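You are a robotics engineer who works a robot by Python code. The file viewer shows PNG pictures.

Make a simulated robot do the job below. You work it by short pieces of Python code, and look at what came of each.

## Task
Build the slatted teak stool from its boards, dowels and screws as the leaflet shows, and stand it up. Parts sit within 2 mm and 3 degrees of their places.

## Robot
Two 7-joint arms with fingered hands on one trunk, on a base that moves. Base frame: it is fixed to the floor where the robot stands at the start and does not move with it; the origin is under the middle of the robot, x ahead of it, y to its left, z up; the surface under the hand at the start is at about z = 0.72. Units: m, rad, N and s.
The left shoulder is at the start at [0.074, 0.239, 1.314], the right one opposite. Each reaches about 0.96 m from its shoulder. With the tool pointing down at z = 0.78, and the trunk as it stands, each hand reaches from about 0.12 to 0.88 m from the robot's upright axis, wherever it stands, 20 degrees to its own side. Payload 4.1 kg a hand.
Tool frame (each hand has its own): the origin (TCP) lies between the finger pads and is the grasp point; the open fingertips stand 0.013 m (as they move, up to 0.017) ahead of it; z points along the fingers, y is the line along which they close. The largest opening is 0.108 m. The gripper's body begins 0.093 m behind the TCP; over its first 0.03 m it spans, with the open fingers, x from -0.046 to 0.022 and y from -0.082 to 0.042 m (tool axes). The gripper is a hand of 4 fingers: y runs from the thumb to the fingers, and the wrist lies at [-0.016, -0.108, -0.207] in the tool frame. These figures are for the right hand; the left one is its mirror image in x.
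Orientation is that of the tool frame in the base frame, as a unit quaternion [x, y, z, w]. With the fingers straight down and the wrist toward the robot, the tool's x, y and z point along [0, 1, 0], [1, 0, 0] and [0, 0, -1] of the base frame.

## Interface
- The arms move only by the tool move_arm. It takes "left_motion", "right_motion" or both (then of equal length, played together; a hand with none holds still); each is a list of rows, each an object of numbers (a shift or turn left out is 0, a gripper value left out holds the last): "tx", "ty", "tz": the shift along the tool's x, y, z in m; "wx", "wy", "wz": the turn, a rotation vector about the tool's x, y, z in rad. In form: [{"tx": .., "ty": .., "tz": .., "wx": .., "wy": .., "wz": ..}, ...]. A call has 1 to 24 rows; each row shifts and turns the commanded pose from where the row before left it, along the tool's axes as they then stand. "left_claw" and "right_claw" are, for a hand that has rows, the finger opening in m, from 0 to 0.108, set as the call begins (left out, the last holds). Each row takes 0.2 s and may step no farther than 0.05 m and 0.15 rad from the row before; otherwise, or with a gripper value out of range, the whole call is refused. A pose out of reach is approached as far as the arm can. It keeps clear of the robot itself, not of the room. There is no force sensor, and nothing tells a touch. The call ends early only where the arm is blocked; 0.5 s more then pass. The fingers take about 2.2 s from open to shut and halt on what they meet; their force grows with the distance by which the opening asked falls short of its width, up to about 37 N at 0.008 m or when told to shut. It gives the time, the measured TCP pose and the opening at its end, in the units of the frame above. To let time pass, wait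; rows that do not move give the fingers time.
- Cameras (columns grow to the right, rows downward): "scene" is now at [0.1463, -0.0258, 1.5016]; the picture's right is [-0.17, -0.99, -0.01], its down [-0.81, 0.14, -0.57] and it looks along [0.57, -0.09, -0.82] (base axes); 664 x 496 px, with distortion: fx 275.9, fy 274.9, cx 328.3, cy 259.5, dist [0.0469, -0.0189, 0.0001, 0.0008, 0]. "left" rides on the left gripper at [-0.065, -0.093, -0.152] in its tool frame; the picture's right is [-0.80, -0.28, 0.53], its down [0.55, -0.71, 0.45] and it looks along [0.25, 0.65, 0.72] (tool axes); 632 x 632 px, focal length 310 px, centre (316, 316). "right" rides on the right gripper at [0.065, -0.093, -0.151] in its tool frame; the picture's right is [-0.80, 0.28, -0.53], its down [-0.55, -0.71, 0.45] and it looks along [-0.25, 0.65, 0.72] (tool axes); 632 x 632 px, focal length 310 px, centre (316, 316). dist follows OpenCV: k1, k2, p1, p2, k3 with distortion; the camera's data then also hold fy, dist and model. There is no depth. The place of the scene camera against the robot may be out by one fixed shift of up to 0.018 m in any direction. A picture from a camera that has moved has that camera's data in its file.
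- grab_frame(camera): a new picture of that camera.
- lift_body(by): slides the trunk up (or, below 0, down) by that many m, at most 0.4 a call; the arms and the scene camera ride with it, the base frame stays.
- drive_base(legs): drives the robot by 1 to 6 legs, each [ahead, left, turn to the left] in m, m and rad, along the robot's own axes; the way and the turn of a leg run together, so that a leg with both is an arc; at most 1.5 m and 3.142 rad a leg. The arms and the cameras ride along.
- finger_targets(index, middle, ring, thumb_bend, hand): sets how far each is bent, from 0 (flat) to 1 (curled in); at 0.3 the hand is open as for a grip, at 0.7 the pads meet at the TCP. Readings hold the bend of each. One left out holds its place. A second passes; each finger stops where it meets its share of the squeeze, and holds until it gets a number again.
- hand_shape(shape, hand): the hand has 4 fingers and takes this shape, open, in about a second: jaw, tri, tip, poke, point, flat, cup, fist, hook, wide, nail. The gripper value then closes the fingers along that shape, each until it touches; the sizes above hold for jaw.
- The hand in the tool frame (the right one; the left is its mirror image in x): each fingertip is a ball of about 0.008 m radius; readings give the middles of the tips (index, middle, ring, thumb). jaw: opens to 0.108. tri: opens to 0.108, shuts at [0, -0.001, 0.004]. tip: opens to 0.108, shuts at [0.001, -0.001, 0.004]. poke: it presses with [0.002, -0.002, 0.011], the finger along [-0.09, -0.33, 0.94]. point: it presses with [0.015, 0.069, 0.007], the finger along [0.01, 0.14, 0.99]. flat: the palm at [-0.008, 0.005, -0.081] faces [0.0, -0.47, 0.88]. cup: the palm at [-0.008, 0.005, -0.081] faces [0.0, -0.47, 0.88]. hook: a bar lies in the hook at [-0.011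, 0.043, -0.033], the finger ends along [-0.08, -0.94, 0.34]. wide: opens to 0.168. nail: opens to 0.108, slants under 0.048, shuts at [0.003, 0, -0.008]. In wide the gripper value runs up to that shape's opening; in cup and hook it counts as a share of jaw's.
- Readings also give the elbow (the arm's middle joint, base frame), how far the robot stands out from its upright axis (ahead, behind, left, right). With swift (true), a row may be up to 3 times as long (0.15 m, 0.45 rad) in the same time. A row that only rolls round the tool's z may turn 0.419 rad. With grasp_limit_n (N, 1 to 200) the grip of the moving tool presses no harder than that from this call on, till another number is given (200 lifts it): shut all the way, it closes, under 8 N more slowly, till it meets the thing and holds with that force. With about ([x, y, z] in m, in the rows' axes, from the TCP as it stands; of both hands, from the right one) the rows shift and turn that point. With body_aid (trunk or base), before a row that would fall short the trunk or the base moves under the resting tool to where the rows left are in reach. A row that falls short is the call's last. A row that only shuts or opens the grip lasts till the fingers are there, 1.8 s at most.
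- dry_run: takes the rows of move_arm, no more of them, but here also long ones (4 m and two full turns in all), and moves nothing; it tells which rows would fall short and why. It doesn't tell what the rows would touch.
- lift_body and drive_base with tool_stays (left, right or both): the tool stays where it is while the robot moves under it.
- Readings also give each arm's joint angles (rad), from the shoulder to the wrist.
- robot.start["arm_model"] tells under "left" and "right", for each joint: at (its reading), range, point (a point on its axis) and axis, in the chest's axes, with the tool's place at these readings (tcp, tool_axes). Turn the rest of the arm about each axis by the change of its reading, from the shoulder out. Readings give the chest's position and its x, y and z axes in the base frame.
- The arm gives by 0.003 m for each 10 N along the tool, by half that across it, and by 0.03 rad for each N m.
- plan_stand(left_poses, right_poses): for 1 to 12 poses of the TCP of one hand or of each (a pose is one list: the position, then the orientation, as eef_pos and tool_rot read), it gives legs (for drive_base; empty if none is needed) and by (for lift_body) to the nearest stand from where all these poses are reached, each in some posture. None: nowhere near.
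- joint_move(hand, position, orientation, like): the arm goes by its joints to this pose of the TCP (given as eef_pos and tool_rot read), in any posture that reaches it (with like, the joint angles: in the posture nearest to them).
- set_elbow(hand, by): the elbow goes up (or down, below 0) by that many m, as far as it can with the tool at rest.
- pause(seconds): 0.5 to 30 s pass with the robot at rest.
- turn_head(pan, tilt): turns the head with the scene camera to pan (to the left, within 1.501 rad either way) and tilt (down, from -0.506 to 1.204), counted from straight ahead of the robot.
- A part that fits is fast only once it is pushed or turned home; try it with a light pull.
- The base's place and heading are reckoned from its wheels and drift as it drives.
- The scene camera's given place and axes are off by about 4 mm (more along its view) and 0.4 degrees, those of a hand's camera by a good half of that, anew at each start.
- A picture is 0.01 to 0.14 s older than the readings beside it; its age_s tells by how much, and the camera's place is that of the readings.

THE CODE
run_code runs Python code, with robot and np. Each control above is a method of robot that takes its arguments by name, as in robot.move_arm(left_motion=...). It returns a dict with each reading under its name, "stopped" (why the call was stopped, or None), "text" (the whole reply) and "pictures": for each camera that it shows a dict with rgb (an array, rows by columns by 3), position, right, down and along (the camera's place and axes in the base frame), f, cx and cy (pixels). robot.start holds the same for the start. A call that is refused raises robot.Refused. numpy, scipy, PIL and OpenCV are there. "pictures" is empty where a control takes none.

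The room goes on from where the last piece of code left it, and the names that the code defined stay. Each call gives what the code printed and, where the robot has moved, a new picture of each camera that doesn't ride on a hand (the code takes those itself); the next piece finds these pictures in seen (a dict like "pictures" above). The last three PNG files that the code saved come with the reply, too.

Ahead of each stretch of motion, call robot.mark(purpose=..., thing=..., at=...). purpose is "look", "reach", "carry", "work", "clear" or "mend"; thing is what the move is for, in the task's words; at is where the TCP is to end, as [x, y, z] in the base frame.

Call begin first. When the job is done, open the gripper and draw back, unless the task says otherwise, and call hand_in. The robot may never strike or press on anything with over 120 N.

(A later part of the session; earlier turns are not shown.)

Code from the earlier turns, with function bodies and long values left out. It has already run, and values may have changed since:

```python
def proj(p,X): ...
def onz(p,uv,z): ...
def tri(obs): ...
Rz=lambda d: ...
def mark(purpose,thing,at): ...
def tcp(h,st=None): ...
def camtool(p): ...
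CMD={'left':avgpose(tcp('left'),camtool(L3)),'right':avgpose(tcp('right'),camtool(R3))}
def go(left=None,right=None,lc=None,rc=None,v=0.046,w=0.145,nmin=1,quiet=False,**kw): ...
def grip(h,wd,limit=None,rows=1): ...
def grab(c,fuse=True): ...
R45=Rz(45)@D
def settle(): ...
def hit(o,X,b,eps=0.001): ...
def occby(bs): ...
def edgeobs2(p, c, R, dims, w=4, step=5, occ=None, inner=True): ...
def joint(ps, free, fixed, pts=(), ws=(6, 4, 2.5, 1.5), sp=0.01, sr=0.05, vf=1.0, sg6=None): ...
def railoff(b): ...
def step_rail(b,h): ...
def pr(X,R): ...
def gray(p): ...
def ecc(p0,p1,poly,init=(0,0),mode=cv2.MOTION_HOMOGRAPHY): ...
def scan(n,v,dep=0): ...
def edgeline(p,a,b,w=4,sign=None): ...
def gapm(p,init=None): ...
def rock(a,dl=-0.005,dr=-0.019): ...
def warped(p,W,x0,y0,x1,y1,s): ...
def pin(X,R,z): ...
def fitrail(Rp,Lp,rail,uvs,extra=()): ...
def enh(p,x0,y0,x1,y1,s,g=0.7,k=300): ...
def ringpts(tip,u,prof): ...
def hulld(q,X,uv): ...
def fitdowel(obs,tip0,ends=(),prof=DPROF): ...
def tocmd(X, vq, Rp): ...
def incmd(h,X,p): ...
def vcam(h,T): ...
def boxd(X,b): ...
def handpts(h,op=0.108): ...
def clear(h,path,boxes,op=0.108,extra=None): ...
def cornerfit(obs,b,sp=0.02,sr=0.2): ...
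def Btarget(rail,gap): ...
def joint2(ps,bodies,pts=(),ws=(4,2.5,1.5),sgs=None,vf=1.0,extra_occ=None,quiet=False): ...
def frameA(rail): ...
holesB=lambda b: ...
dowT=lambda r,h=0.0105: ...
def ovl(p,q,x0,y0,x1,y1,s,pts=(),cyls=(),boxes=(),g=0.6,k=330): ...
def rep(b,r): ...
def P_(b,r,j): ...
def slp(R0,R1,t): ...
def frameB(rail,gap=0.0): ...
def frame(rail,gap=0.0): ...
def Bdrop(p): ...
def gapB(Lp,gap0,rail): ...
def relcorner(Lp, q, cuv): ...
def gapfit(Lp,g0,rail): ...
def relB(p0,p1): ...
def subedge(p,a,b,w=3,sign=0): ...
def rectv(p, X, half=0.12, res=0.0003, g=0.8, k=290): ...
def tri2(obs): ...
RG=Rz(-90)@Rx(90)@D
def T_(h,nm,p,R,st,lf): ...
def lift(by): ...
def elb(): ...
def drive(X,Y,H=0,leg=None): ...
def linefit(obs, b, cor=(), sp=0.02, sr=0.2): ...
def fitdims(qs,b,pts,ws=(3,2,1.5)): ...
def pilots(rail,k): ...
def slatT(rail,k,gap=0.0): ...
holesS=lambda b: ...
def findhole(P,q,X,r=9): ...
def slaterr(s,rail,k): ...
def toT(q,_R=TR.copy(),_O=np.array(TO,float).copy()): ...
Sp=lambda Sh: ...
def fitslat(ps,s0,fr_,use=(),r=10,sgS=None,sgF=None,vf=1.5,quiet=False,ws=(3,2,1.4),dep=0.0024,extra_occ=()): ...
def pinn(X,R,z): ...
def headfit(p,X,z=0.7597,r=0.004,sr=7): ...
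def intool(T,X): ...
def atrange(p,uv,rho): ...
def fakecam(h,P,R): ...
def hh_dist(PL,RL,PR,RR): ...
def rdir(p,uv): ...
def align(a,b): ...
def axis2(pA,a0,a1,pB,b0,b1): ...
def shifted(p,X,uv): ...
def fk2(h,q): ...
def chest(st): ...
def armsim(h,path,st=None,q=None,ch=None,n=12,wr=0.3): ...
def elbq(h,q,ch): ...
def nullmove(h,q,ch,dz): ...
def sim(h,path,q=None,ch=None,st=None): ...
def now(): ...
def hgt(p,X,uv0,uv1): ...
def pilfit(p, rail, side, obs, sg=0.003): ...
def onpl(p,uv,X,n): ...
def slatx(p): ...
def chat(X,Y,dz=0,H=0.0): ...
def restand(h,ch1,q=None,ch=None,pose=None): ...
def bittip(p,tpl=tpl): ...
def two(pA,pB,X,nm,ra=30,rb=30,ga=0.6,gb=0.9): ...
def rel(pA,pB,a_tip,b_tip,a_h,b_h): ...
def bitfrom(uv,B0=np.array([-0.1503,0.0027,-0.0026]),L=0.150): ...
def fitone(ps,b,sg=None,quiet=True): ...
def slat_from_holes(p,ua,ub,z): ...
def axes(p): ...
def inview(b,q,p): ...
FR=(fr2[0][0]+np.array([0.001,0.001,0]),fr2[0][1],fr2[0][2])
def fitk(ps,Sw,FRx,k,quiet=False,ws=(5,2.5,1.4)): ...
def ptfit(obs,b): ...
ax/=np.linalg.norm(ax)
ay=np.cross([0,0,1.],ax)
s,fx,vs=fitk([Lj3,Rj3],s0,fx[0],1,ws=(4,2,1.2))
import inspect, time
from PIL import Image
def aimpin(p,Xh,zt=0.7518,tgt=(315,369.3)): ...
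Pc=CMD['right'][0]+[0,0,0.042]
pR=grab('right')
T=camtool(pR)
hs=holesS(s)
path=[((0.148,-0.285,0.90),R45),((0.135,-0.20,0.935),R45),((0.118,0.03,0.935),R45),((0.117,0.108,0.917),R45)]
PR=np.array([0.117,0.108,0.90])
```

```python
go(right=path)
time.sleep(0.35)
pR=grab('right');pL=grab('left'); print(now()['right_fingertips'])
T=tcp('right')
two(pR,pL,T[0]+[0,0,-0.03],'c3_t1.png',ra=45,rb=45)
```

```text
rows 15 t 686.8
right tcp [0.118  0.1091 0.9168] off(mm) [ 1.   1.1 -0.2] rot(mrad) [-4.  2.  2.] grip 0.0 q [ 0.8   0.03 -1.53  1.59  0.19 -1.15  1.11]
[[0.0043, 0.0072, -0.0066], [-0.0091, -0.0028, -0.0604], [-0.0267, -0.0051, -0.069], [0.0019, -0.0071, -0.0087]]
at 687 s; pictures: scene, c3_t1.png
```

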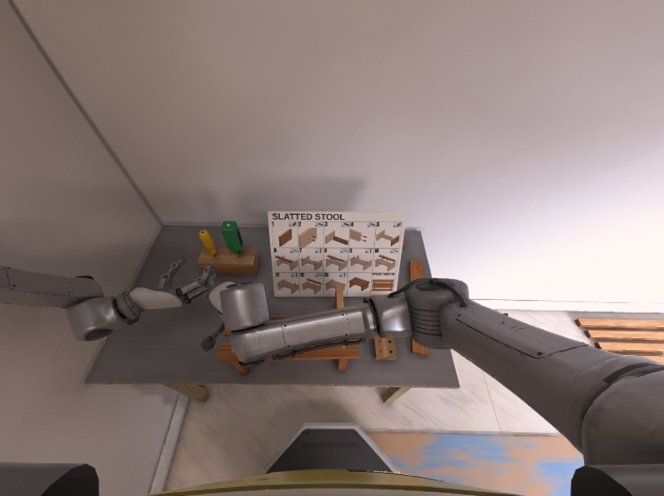

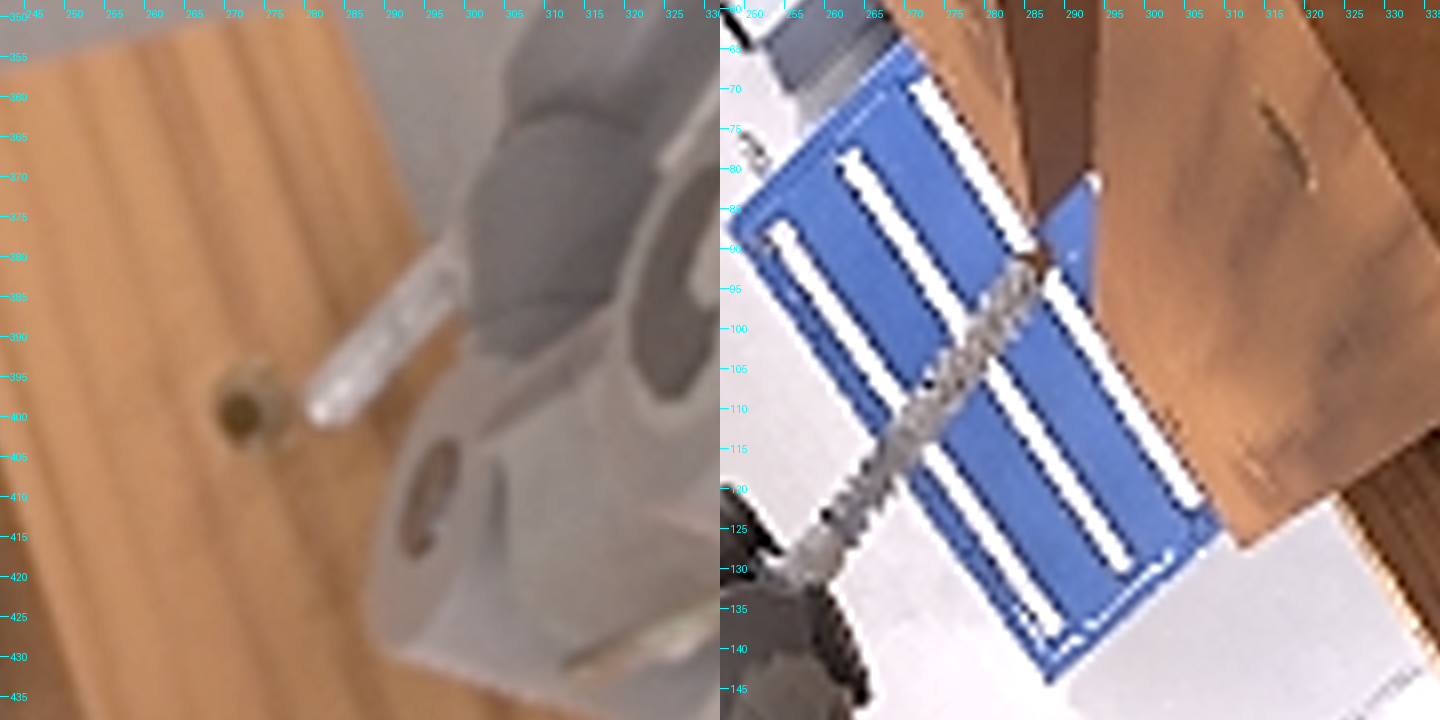

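```python
a=axis2(pR,(298,381.5),(282.7,398.5),pL,(258,129.5),(285.5,93)); print(a,np.degrees(np.arccos(-a[2])))
d,tp,hd=rel(pR,pL,(282.7,398.5),(285.5,93),(273.8,399.2),(317.8,77.3))
T=tcp('right'); print(intool(T,tp), T[1].T@a, intool(T,tp-0.033*a))
```

```text
[-0.1671 -0.2623 -0.9504] 18.119376982960397
tip [0.1118 0.1066 0.8869] head [0.1176 0.1101 0.8654] head-tip mm [  5.9   3.5 -21.5] res [-1.9  0.5  0.3  2.3] [-1.2  0.3  0.2  1.7]
[ 0.0027 -0.0061  0.0299] [-0.0649 -0.2999  0.9518] [ 0.0048  0.0038 -0.0015]
at 687 s; pictures: none, as the robot has not moved
```

```python
tt=intool(T,tp); at=T[1].T@a
Rn=align(a,np.array([0,0,-1.]))@CMD['right'][1]
Pn=hd+[0,0,0.006]-Rn@tt + 0.3*(CMD['right'][0]-T[0])
print(Pn); sim('right',[(Pn,Rn)],st=now())
go(right=[(Pn,Rn)],v=0.012,w=0.09)
time.sleep(0.35)
pR=grab('right');pL=grab('left'); print(now()['right_fingertips'])
two(pR,pL,hd+[0,0,0.018],'c3_t2.png',ra=36,rb=45)
```

```text
[0.1184 0.1041 0.9016]
  [0.118 0.104 0.902] [ 0.61  0.14 -1.52  1.56 -0.29 -0.83  1.29] elb [-0.01  -0.363  1.105] wr [ 0.02 -0.03  1.06] mg 0.54 j2
rows 5 t 689.0
right tcp [0.1184 0.1031 0.902 ] off(mm) [-0.  -1.   0.4] rot(mrad) [-0. -1. -1.] grip 0.0 q [ 0.61  0.12 -1.54  1.55 -0.31 -0.85  1.31]
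[[0.0043, 0.0072, -0.0066], [-0.0088, -0.0047, -0.0582], [-0.0267, -0.0075, -0.066], [0.0019, -0.0071, -0.0087]]
at 689 s; pictures: scene, c3_t2.png
```

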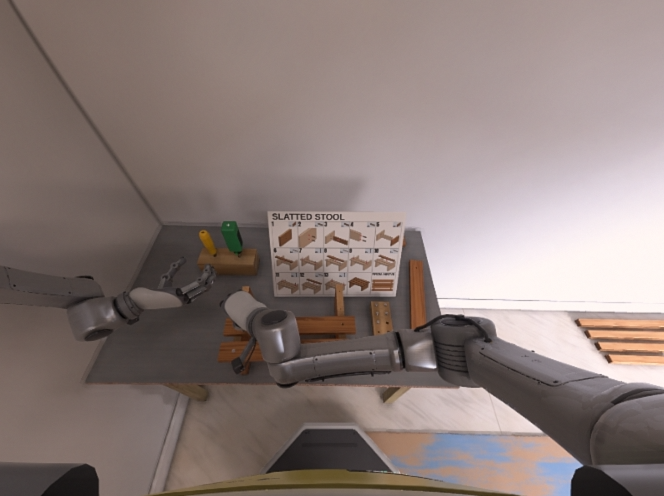

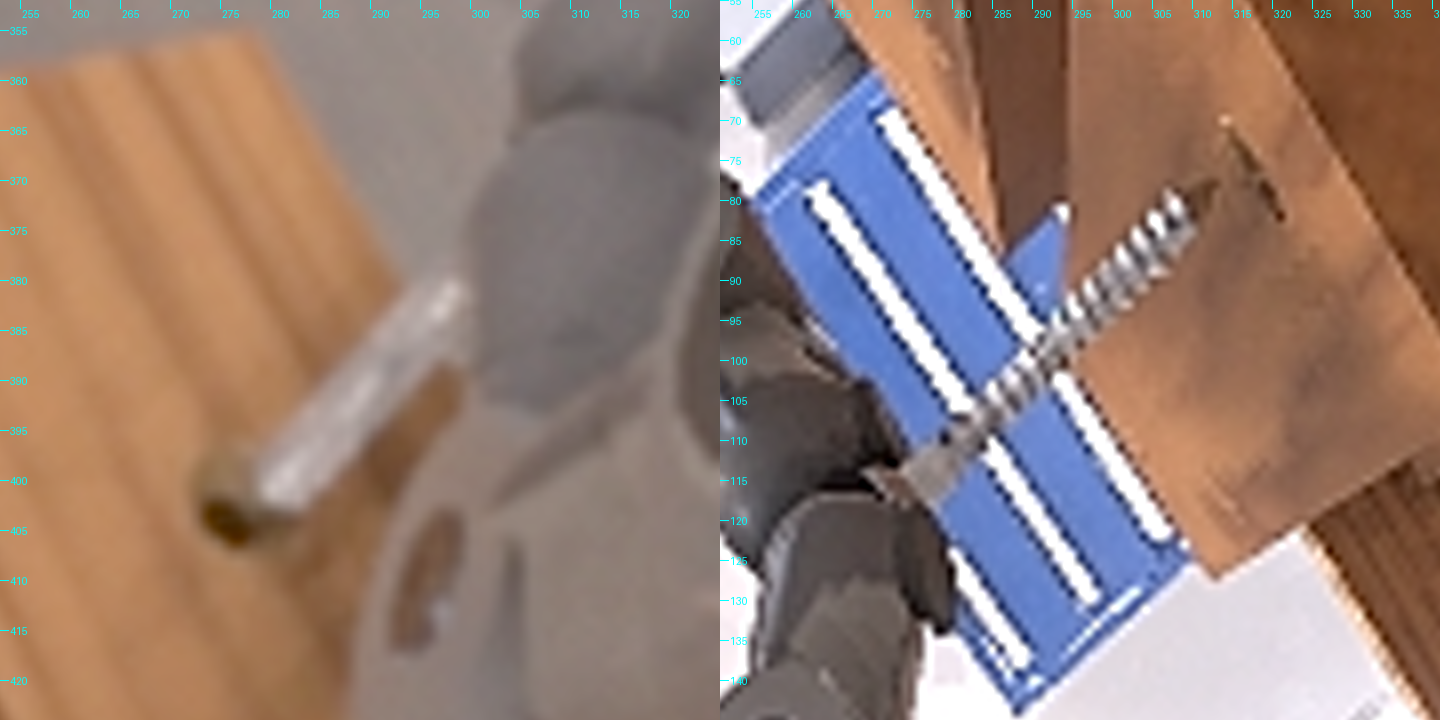

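```python
a=axis2(pR,(297.5,381.8),(281,400.3),pL,(277,115),(308.5,81.7)); print(a,np.degrees(np.arccos(-a[2])))
d,tp,hd=rel(pR,pL,(281,400.3),(308.5,81.7),(277.8,402.2),(317.8,76.6))
print('point est', tp+0.004*a - hd)
pt,_=tri([(pR,(278.8,402.7)),(pL,(313.5,77.3))]); print(pt-hd)
q,x,res=pilfit(pL,FR,0,{2:(380.2,131.2),3:(419,201)}); print(x,res)
print('hole by pilots',onpl(q,(317.8,76.6),pilots(FR,1)[0],ay), 'pilot',pilots(FR,1)[0],ax,ay)
```

```text
[-0.0577 -0.0274 -0.998 ] 3.661764939138327
tip [0.1158 0.1084 0.8719] head [0.1176 0.1102 0.8659] head-tip mm [ 1.7  1.8 -5.9] res [-1.9  0.8 -0.1  2.5] [-2.2  0.9 -0.1  3. ]
point est [-0.002  -0.0019  0.002 ]
[-0.0014 -0.0014  0.0022]
[-0.0009  0.0042  0.0028 -0.0004 -0.0007  0.0002] [-0.0325 -0.0928  0.0232  0.1195]
hole by pilots [0.1154 0.1106 0.8673] pilot [0.1074 0.1103 0.8507] [ 0.9994  0.0333 -0.0031] [-0.0333  0.9994  0.    ]
at 689 s; pictures: none, as the robot has not moved
```

```python
P0=CMD['right'][0].copy(); Rn=CMD['right'][1]
go(right=[(P0+[0.0012,0.0012,-0.002],Rn),(P0+[0.001,0.0012,-0.0155],Rn)],v=0.0035)
time.sleep(0.35)
pR=grab('right');pL=grab('left'); print(now()['right_fingertips'])
two(pR,pL,hd+[0,0,0.012],'c3_t3.png',ra=36,rb=36)
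```

```text
rows 7 t 690.9
right tcp [0.1207 0.105  0.888 ] off(mm) [ 1.3 -0.3  1.9] rot(mrad) [-0. -1. -1.] grip 0.0 q [ 0.59  0.11 -1.54  1.49 -0.34 -0.8   1.32]
[[0.0043, 0.0072, -0.0066], [-0.0088, -0.0047, -0.0582], [-0.0267, -0.0075, -0.066], [0.0019, -0.0071, -0.0087]]
at 691 s; pictures: scene, c3_t3.png
```

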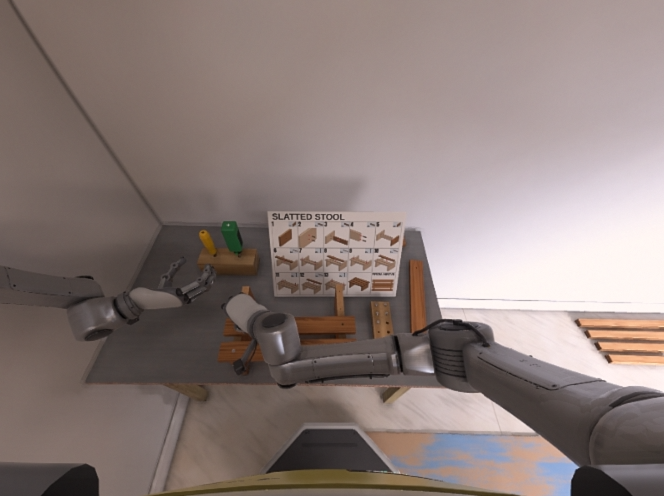

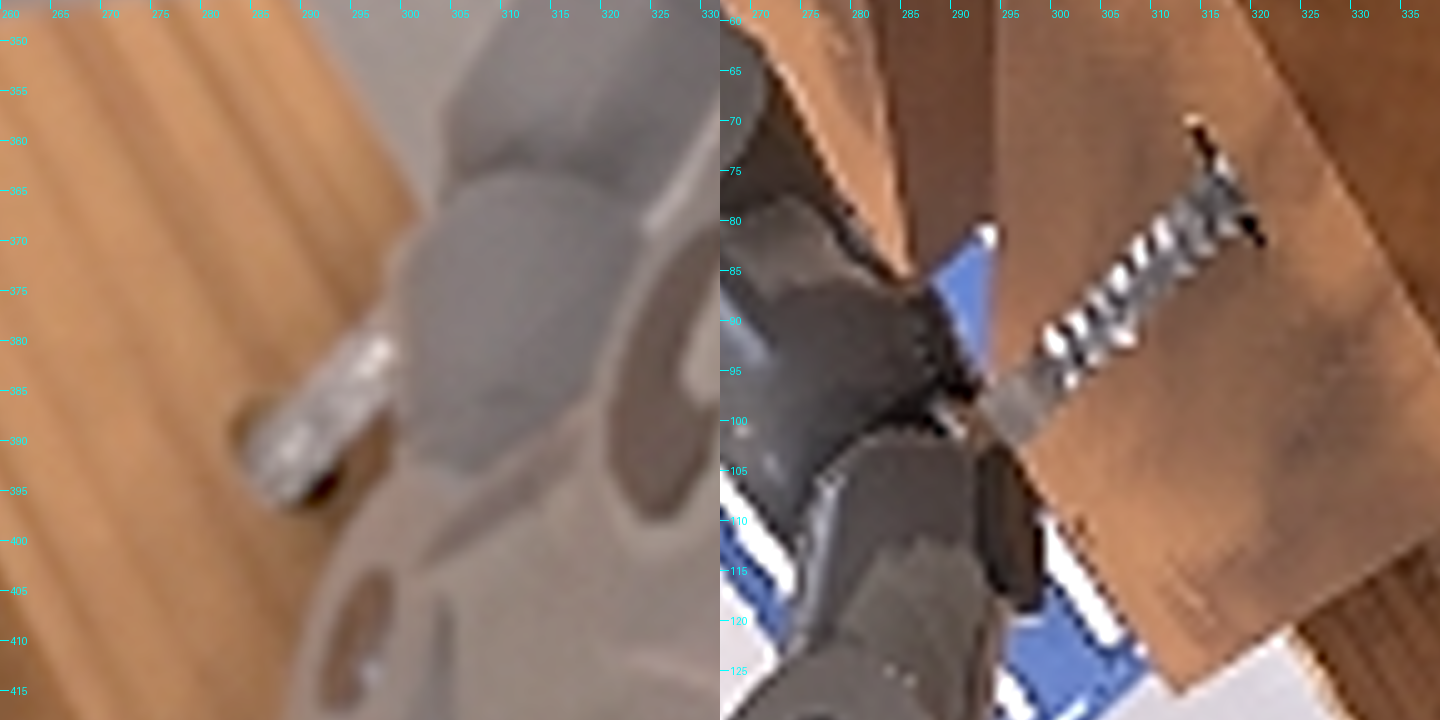

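```python
print('head above slat',hgt(pL,hd,(317.8,76.6),(290,101.5)))
mark('work','slat',CMD['right'][0]-0.008*ax)
P0=CMD['right'][0].copy()
go(right=[(P0-0.0085*ax,Rn)],v=0.0025)
time.sleep(0.35)
pR=grab('right');pL=grab('left'); print(now()['right_fingertips'])
two(pR,pL,hd+[-0.008,0,0.012],'c3_t4.png',ra=36,rb=36)
```

```text
head above slat [-0.0005  0.      0.0222]
rows 5 t 692.1
right tcp [0.1113 0.1053 0.8881] off(mm) [0.5 0.2 2. ] rot(mrad) [-0. -1. -1.] grip 0.0 q [ 0.59  0.11 -1.56  1.51 -0.35 -0.83  1.33]
[[0.0043, 0.0072, -0.0066], [-0.0088, -0.0047, -0.0582], [-0.0267, -0.0075, -0.066], [0.0019, -0.0071, -0.0087]]
at 692 s; pictures: scene, c3_t4.png
```

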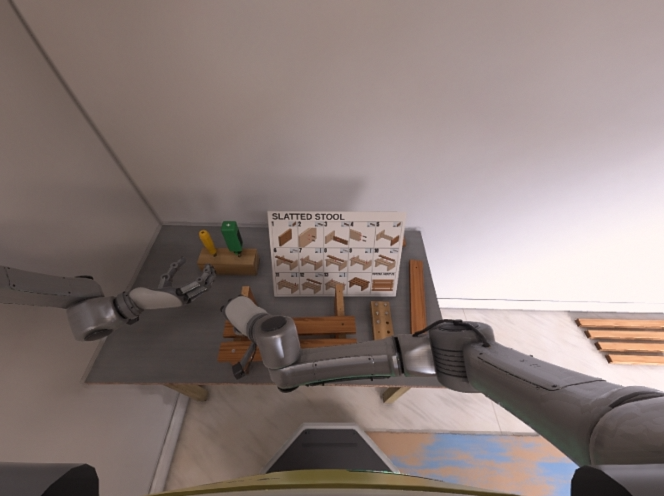

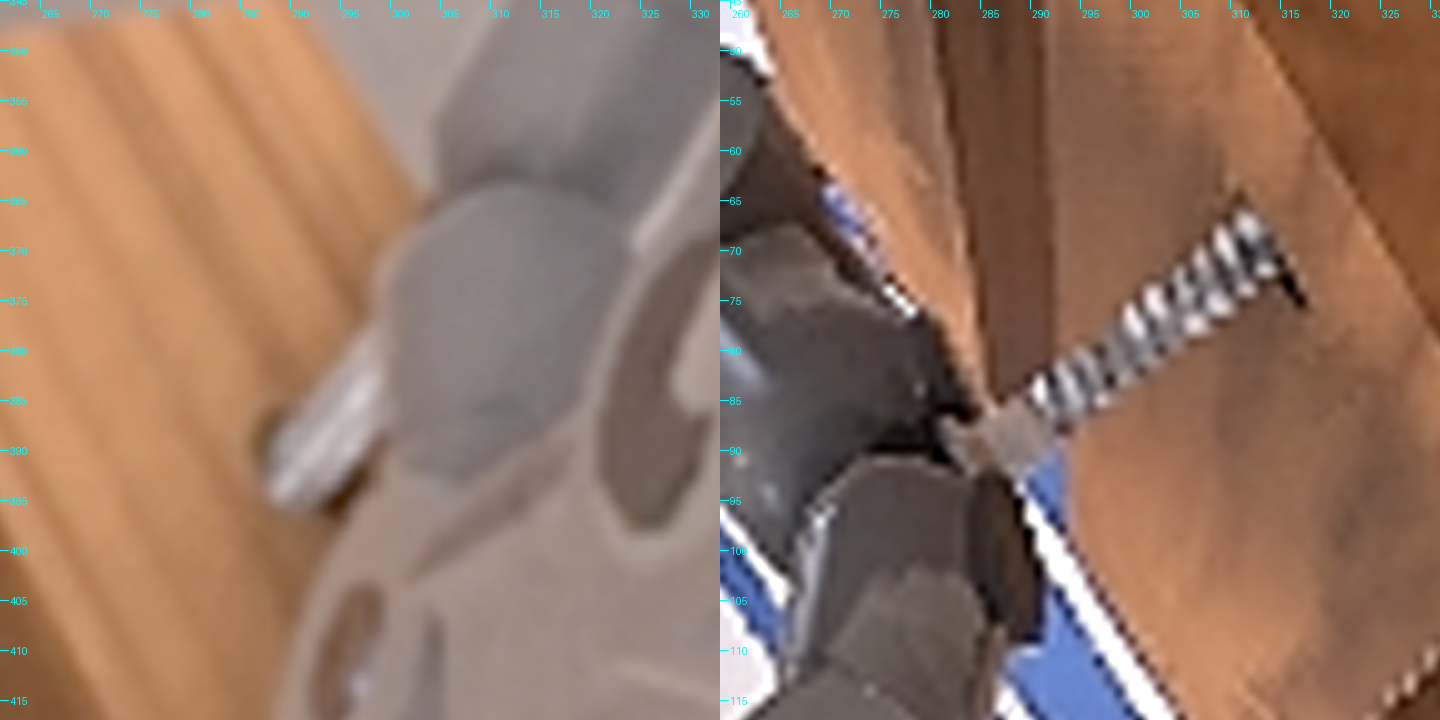

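```python
enh(pL,365,115,435,215,9,g=1.2,k=300).save('c3_p1.png')
q,x,res=pilfit(pL,FR,0,{2:(380.2,131.2),3:(419,201)})
pl=pilots(FR,1)[0]
h1=onpl(q,(313.9,69.6),pl,ay); hh=onpl(q,(283,90),pl,ay)
print((h1-pl)@ax,(hh-pl)@ax,hh[2]-h1[2])
```

```text
0.0036113061594208566 -8.309048956549045e-05 0.022428460761420355
at 692 s; pictures: c3_p1.png
```

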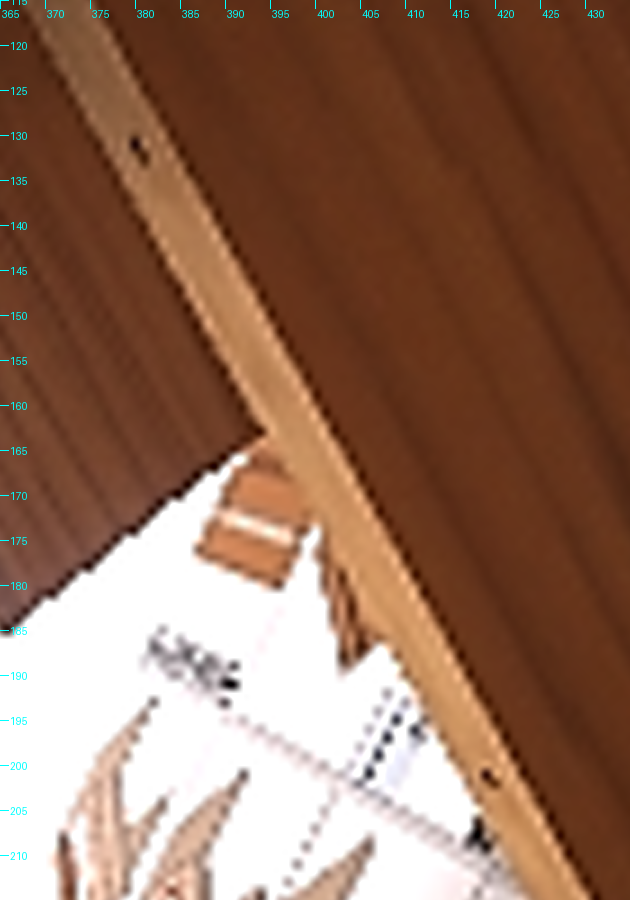

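```python
P0=CMD['right'][0].copy()
go(right=[(P0-0.0036*ax+[0,0.0003,0],Rn)],v=0.0025)
time.sleep(0.35)
pR=grab('right');pL=grab('left'); print(now()['right_fingertips'])
two(pR,pL,hd+[-0.008,0,0.012],'c3_t5.png',ra=36,rb=36)
enh(pR,130,290,400,560,4).save('c3_t5b.png')
```

```text
rows 2 t 692.8
right tcp [0.108  0.1046 0.8872] off(mm) [ 0.7 -0.6  1.1] rot(mrad) [-0. -1. -1.] grip 0.0 q [ 0.58  0.11 -1.56  1.52 -0.35 -0.83  1.33]
[[0.0043, 0.0072, -0.0066], [-0.0088, -0.0047, -0.0582], [-0.0267, -0.0075, -0.066], [0.0019, -0.0071, -0.0087]]
at 693 s; pictures: scene, c3_t5.png, c3_t5b.png
```

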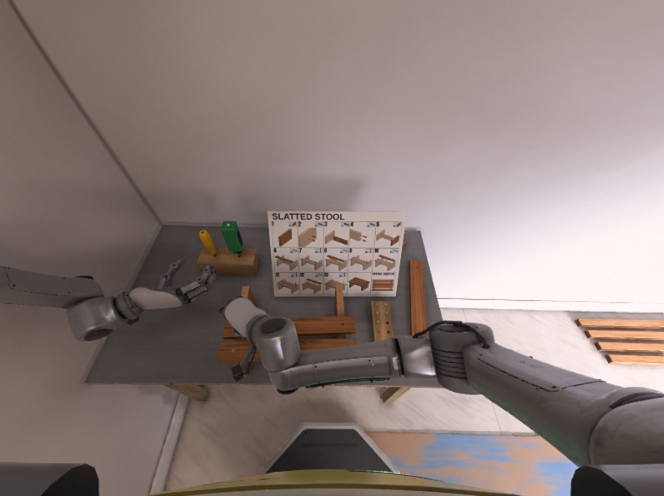

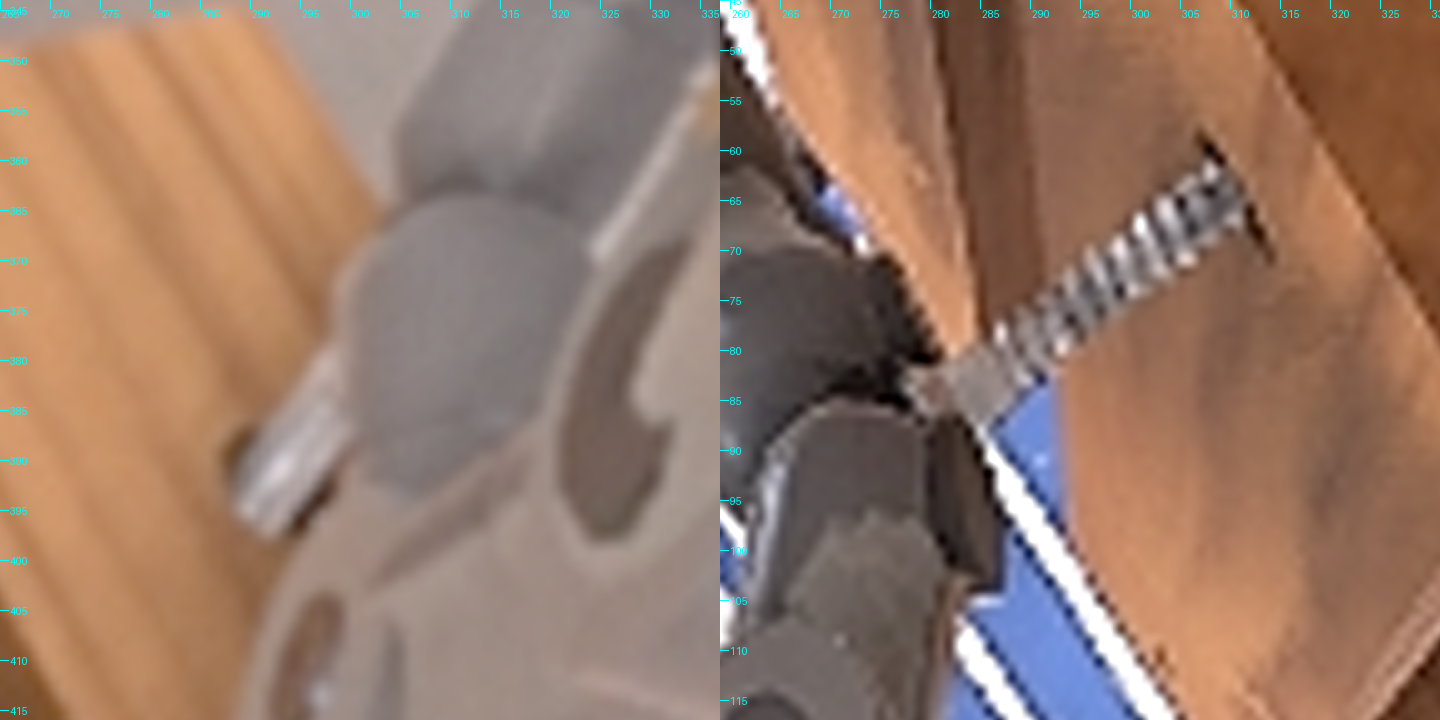

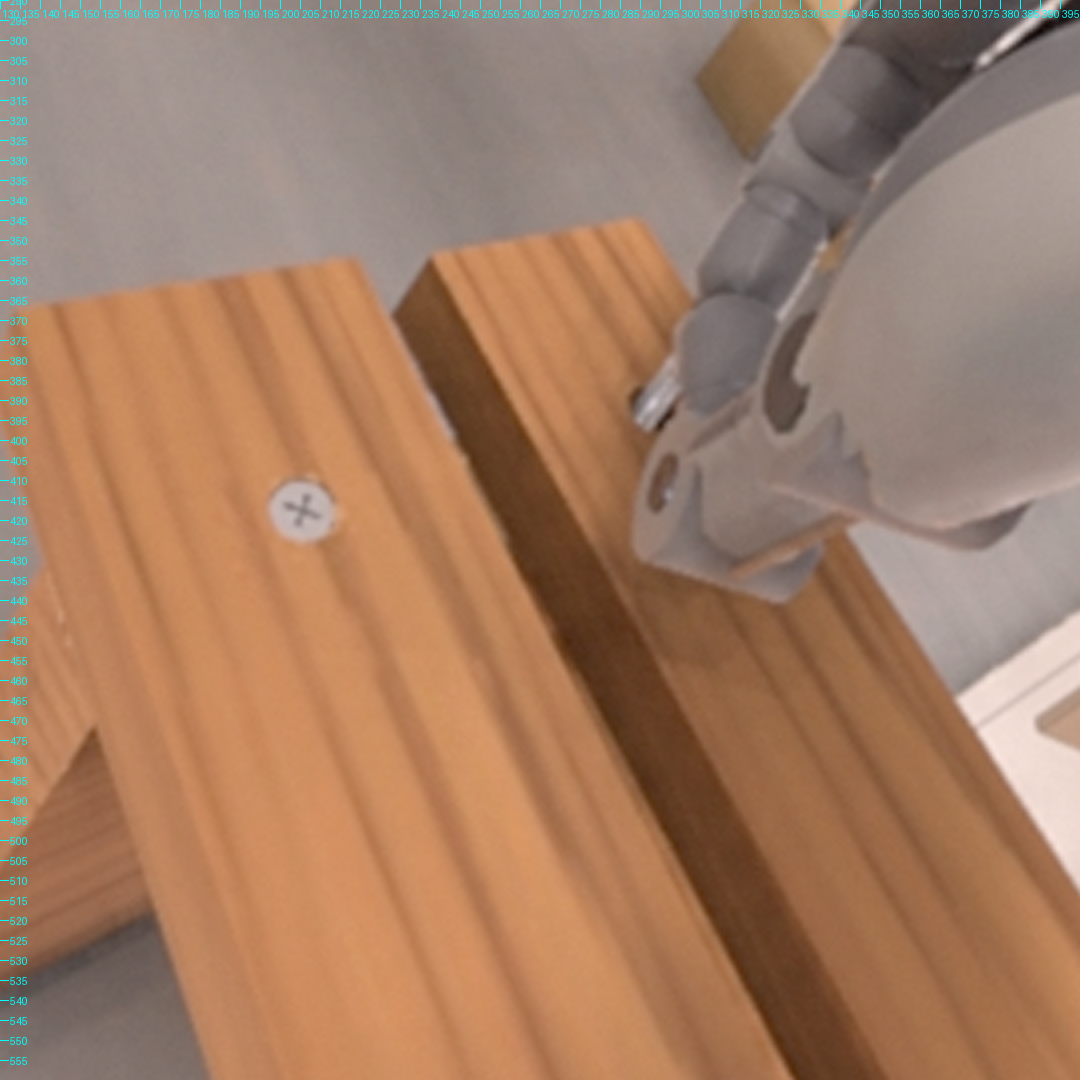

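```python
h1=onpl(q,(310.6,64.6),pl,ay); hh=onpl(q,(279,84.5),pl,ay)
print((h1-pl)@ax,(hh-pl)@ax,hh[2]-h1[2])
c=[onz(pR,np.array(u,float),0.8665) for u in [(135,366.5),(219.5,354),(238,353.3),(290,344.3),(205.8,417.5)]]
for x in c: print(np.round(((x-c[1])@ax*1000,(x-c[1])@ay*1000),1))
```

```text
0.00038551479116823026 -0.003817454515045991 0.02246885581576774
[-46.4  -0.1]
[0. 0.]
[12.4 -1.5]
[58.7 -0.6]
[-23.7 -36. ]
at 693 s; pictures: none, as the robot has not moved
```

```python
a=axis2(pR,(297.3,383.8),(291,393),pL,(284,82),(309,64.5)); print(a, a/-a[2]*22)
P0=CMD['right'][0].copy()
dy=a[1]/-a[2]*0.022
print(dy)
mark('carry','screw',P0+[0.0038,0,-0.005])
go(right=[(P0+[0.0034,np.clip(dy,-0.0015,0.0015)-0.0003,-0.0005],Rn),(P0+[0.0036,np.clip(dy,-0.0015,0.0015)-0.0003,-0.0055],Rn)],v=0.0025)
time.sleep(0.35)
pR=grab('right');pL=grab('left'); print(now()['right_fingertips'])
two(pR,pL,hd+[-0.008,0,0.012],'c3_t6.png',ra=36,rb=36)
```

```text
[ 0.1342 -0.0369 -0.9903] [  2.9814  -0.8199 -22.    ]
-0.0008198981654708518
rows 6 t 694.2
right tcp [0.1115 0.1033 0.8833] off(mm) [ 0.6 -0.8  2.7] rot(mrad) [-0. -1. -1.] grip 0.0 q [ 0.58  0.11 -1.55  1.5  -0.36 -0.81  1.34]
[[0.0043, 0.0072, -0.0066], [-0.0088, -0.0047, -0.0582], [-0.0267, -0.0075, -0.066], [0.0019, -0.0071, -0.0087]]
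at 694 s; pictures: scene, c3_t6.png
```

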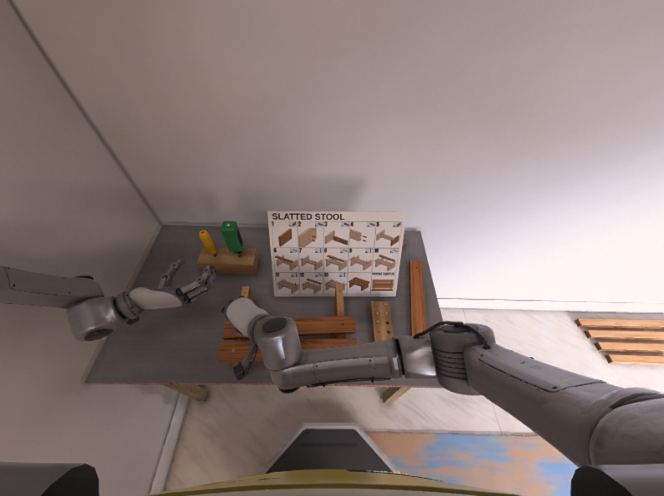

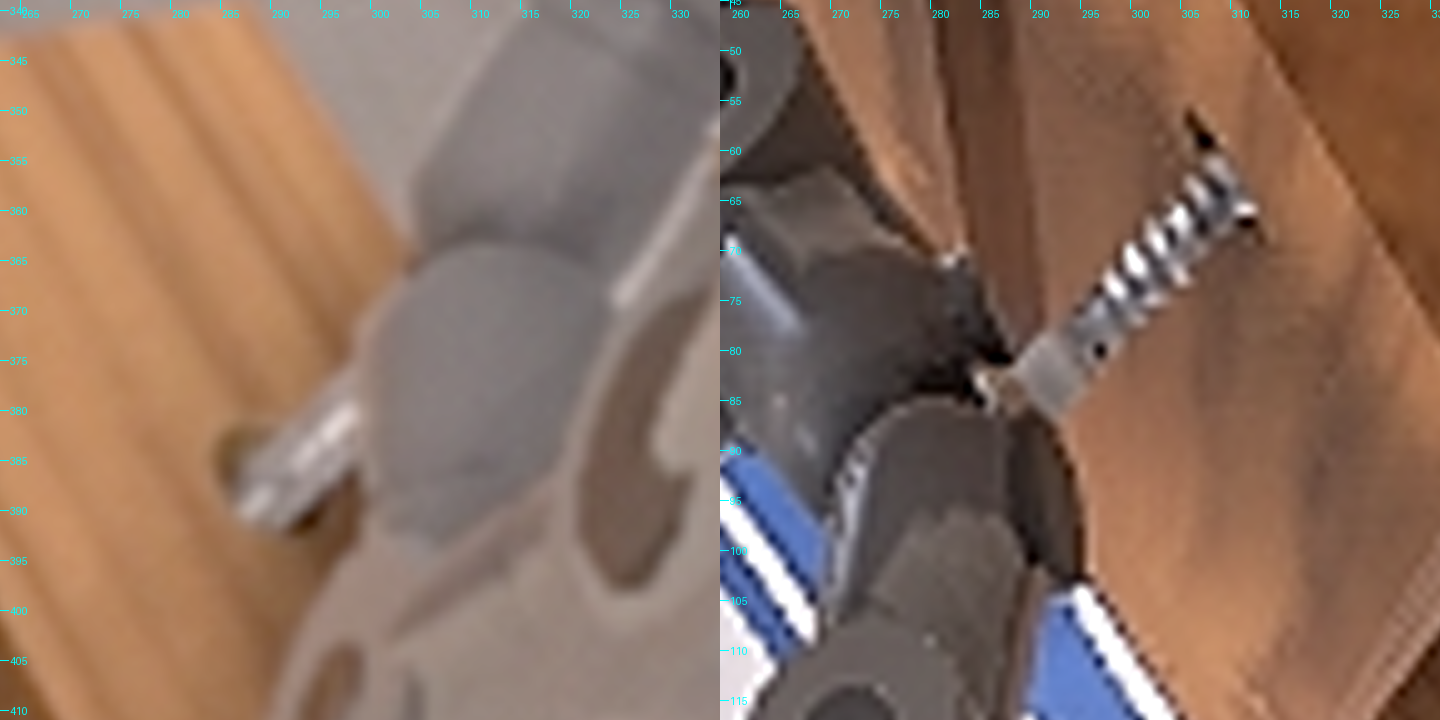

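```python
h1=onpl(q,(309.5,62.6),pl,ay); hh=onpl(q,(286,85.3),pl,ay)
print((h1-pl)@ax,(hh-pl)@ax,hh[2]-h1[2])
enh(pL,365,115,435,215,9,g=1.2,k=300).save('c3_p2.png')
```

```text
-0.0008100592428263892 -0.0008067454590391625 0.019194679605669673
at 694 s; pictures: c3_p2.png
```

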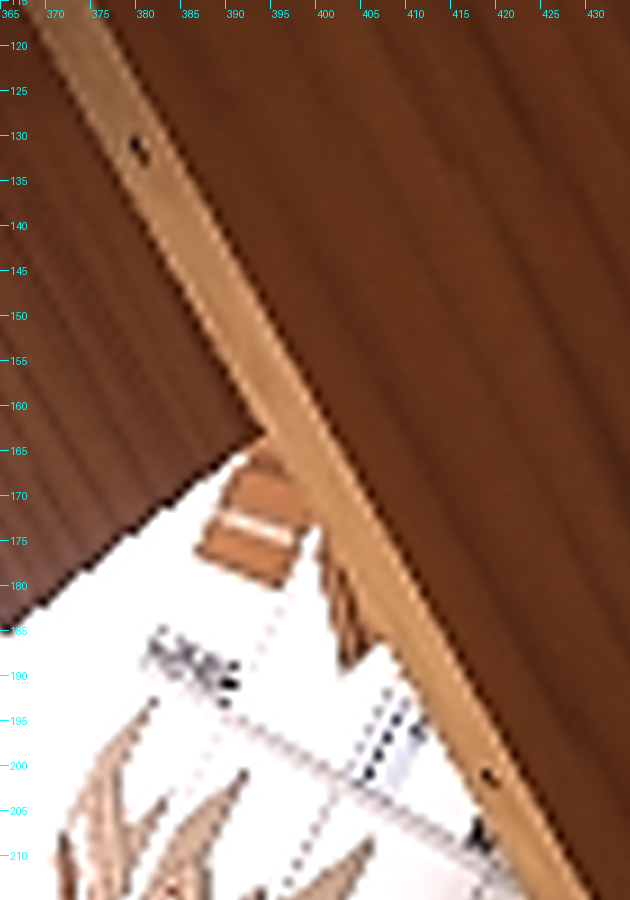

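```python
P0=CMD['right'][0].copy()
go(right=[(P0+[0.0006,0.0012,-0.0022],Rn)],v=0.002)
time.sleep(0.4)
pR=grab('right');pL=grab('left'); print(now()['right_fingertips'])
two(pR,pL,hd+[-0.008,0,0.012],'c3_t7.png',ra=36,rb=36)
```

```text
rows 2 t 695.1
right tcp [0.1125 0.1042 0.8796] off(mm) [ 1.  -1.1  1.2] rot(mrad) [-0. -1. -1.] grip 0.0 q [ 0.58  0.11 -1.55  1.49 -0.36 -0.8   1.34]
[[0.0043, 0.0072, -0.0066], [-0.0093, -0.0027, -0.0571], [-0.0267, -0.0075, -0.066], [0.0019, -0.0071, -0.0087]]
at 695 s; pictures: scene, c3_t7.png
```

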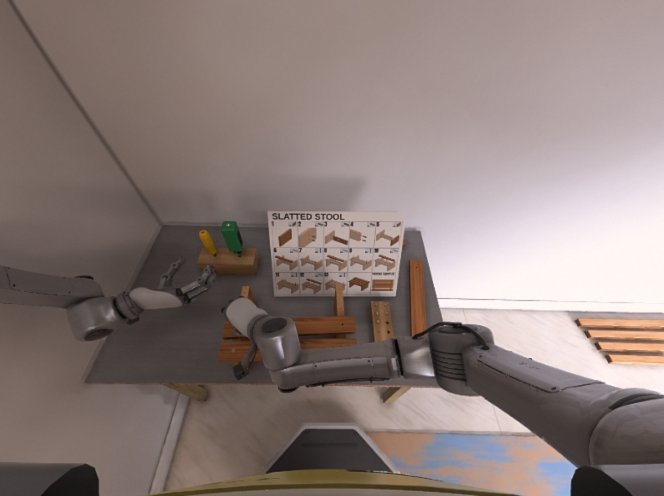

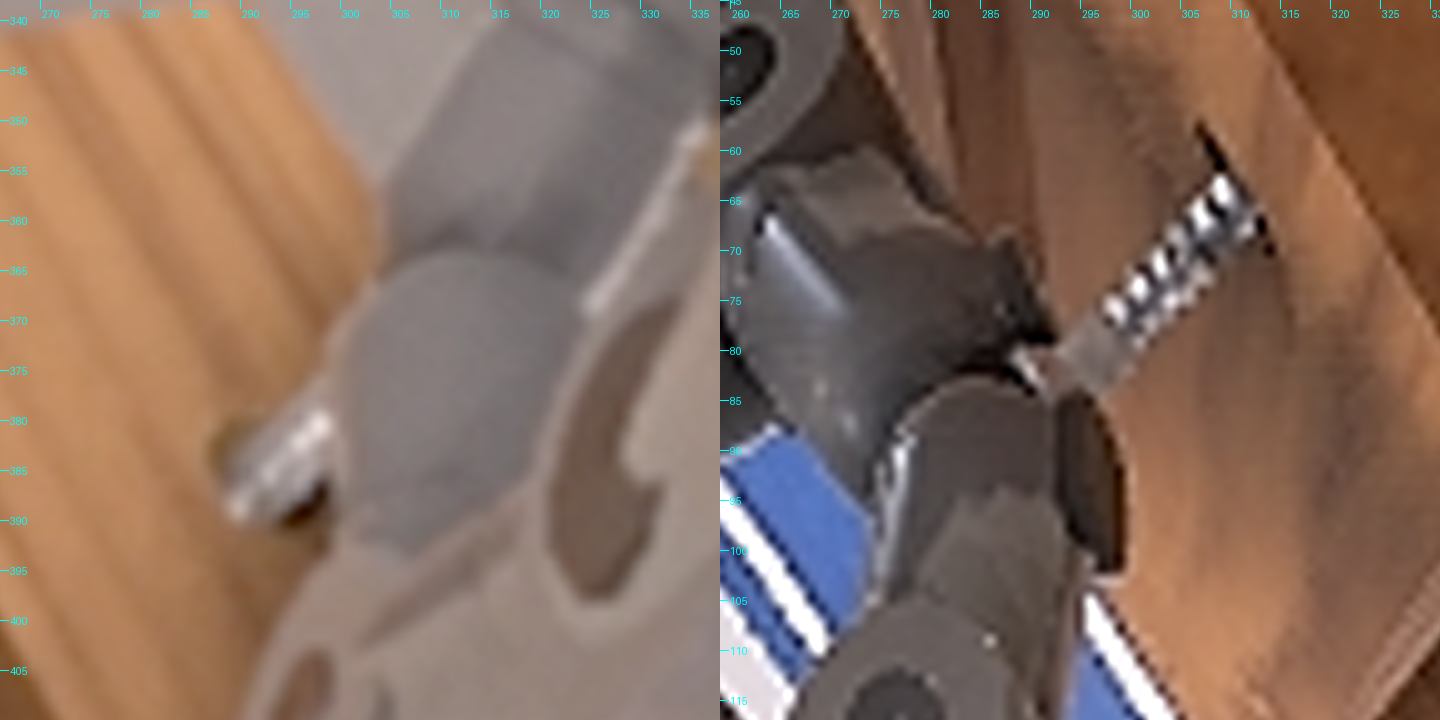

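```python
h1=onpl(q,(310.5,63.8),pl,ay); hh=onpl(q,(290,83),pl,ay)
print((h1-pl)@ax,(hh-pl)@ax,hh[2]-h1[2])
P0=CMD['right'][0].copy()
mark('clear','screw',P0+[0,0,0.035])
grip('right',0.02)
go(right=[(P0+[0,0,0.035],Rn)],v=0.015)
time.sleep(0.2)
pR=grab('right');pL=grab('left')
two(pR,pL,hd+[-0.008,0,0.012],'c3_t8.png',ra=36,rb=36)
Image.fromarray(pR['rgb']).save('c3_r8.png')
```

```text
3.462042639045204e-05 -0.0001845755309133547 0.016516994962985643
right grip 0.0201 bend [0.71, 0.93, 0.95, 0.29] tips [[0.0018, 0.0176, -0.0068], [-0.0089, -0.0047, -0.0521], [-0.0273, -0.0086, -0.0596], [0.0005, -0.0184, -0.0093]]
rows 3 t 697.3
right tcp [0.1114 0.1054 0.9133] off(mm) [-0.   0.1 -0.1] rot(mrad) [-0. -1. -1.] grip 0.02 q [ 0.62  0.12 -1.55  1.6  -0.3  -0.89  1.3 ]
at 697 s; pictures: scene, c3_t8.png, c3_r8.png
```

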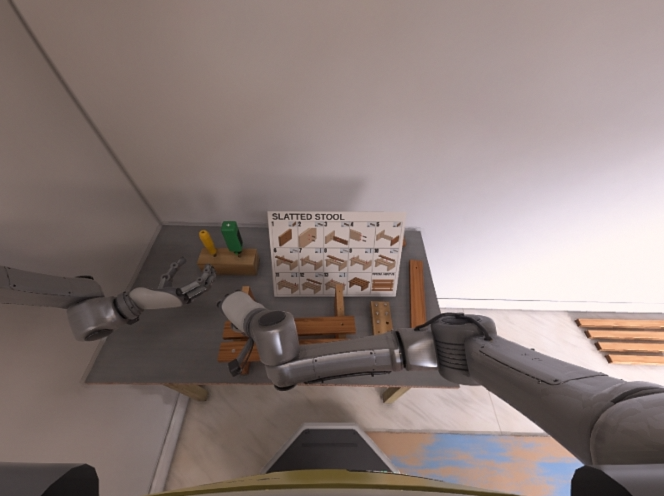

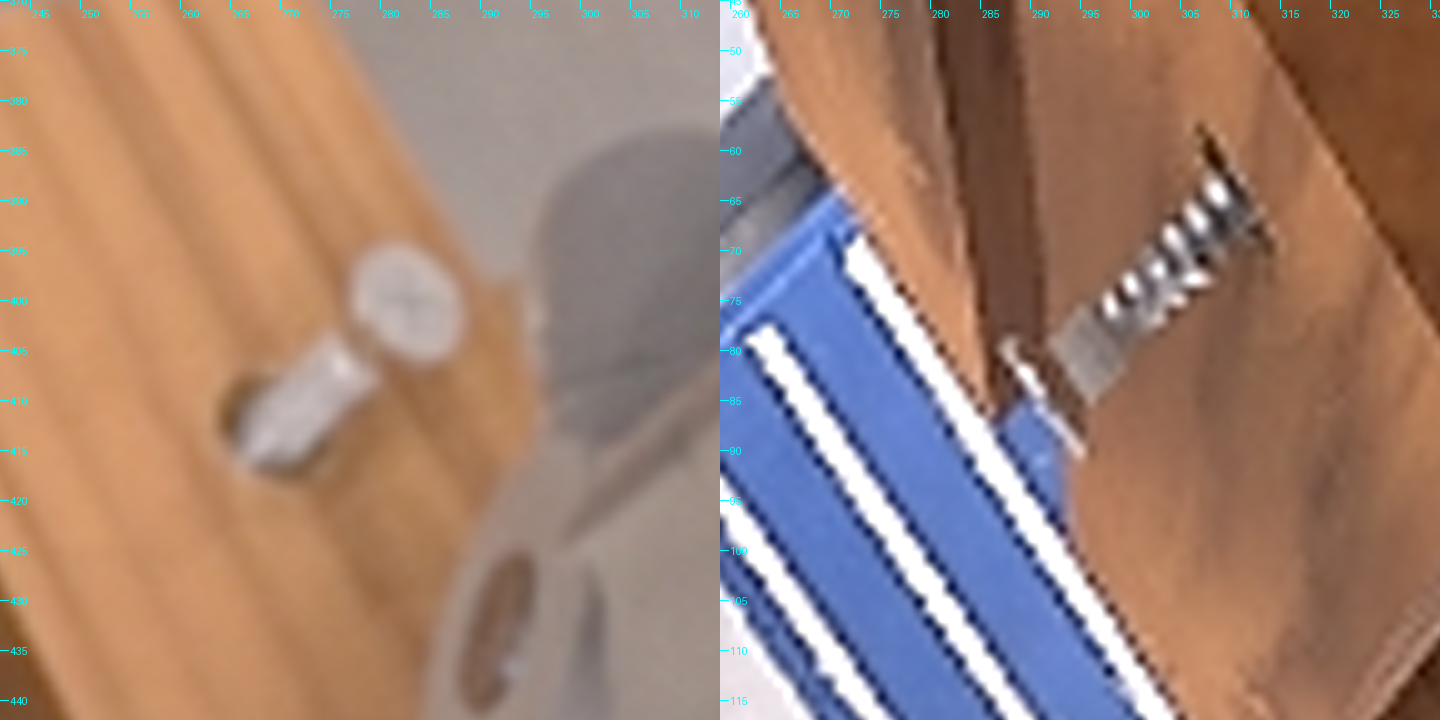

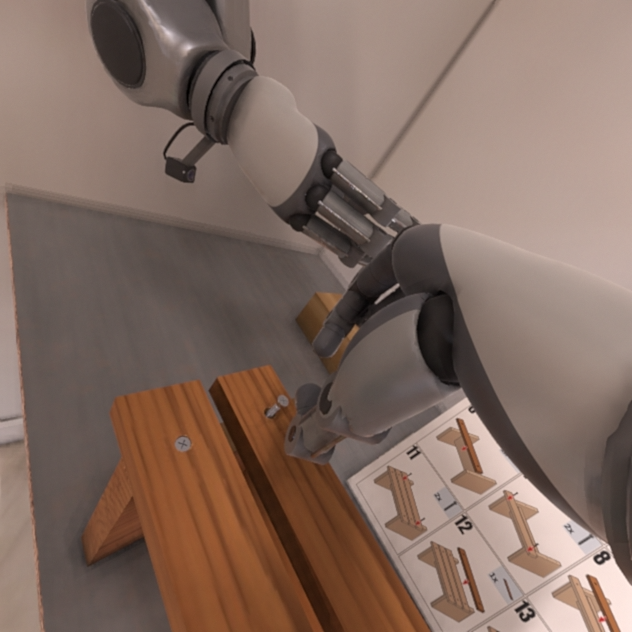

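```python
Pg=np.array([0.1798,-0.2931,0.759])
mark('reach','screw',[Pg[0],Pg[1],0.7515])
path=[((0.125,0.03,0.935),slp(Rn,R45,0.4)),((0.15,-0.20,0.925),R45),((Pg[0]-0.002,Pg[1],0.86),R45),((Pg[0],Pg[1],0.79),R45),(Pg,R45)]
go(right=path,rc=0.018)
time.sleep(0.35)
pR=grab('right')
Xh,uv,sc=headfit(pR,(0.180,-0.2892)); print(Xh,uv,sc,aimpin(pR,Xh))
enh(pR,275,330,355,410,12).save('c3_r9.png')
```

```text
rows 15 t 700.6
right tcp [ 0.1789 -0.2959  0.7601] off(mm) [-0.9 -2.8  1.1] rot(mrad) [ 6. -1.  2.] grip 0.0184 q [ 0.49  0.76 -1.48  1.52  0.01 -0.34  0.98]
[ 0.1804 -0.2914  0.7597] [309.9165 372.2514] 0.1587779 (array([ 0.1811, -0.2951,  0.7518]), array([ 0.0023,  0.0006, -0.0087]))
at 701 s; pictures: scene, c3_r9.png
```

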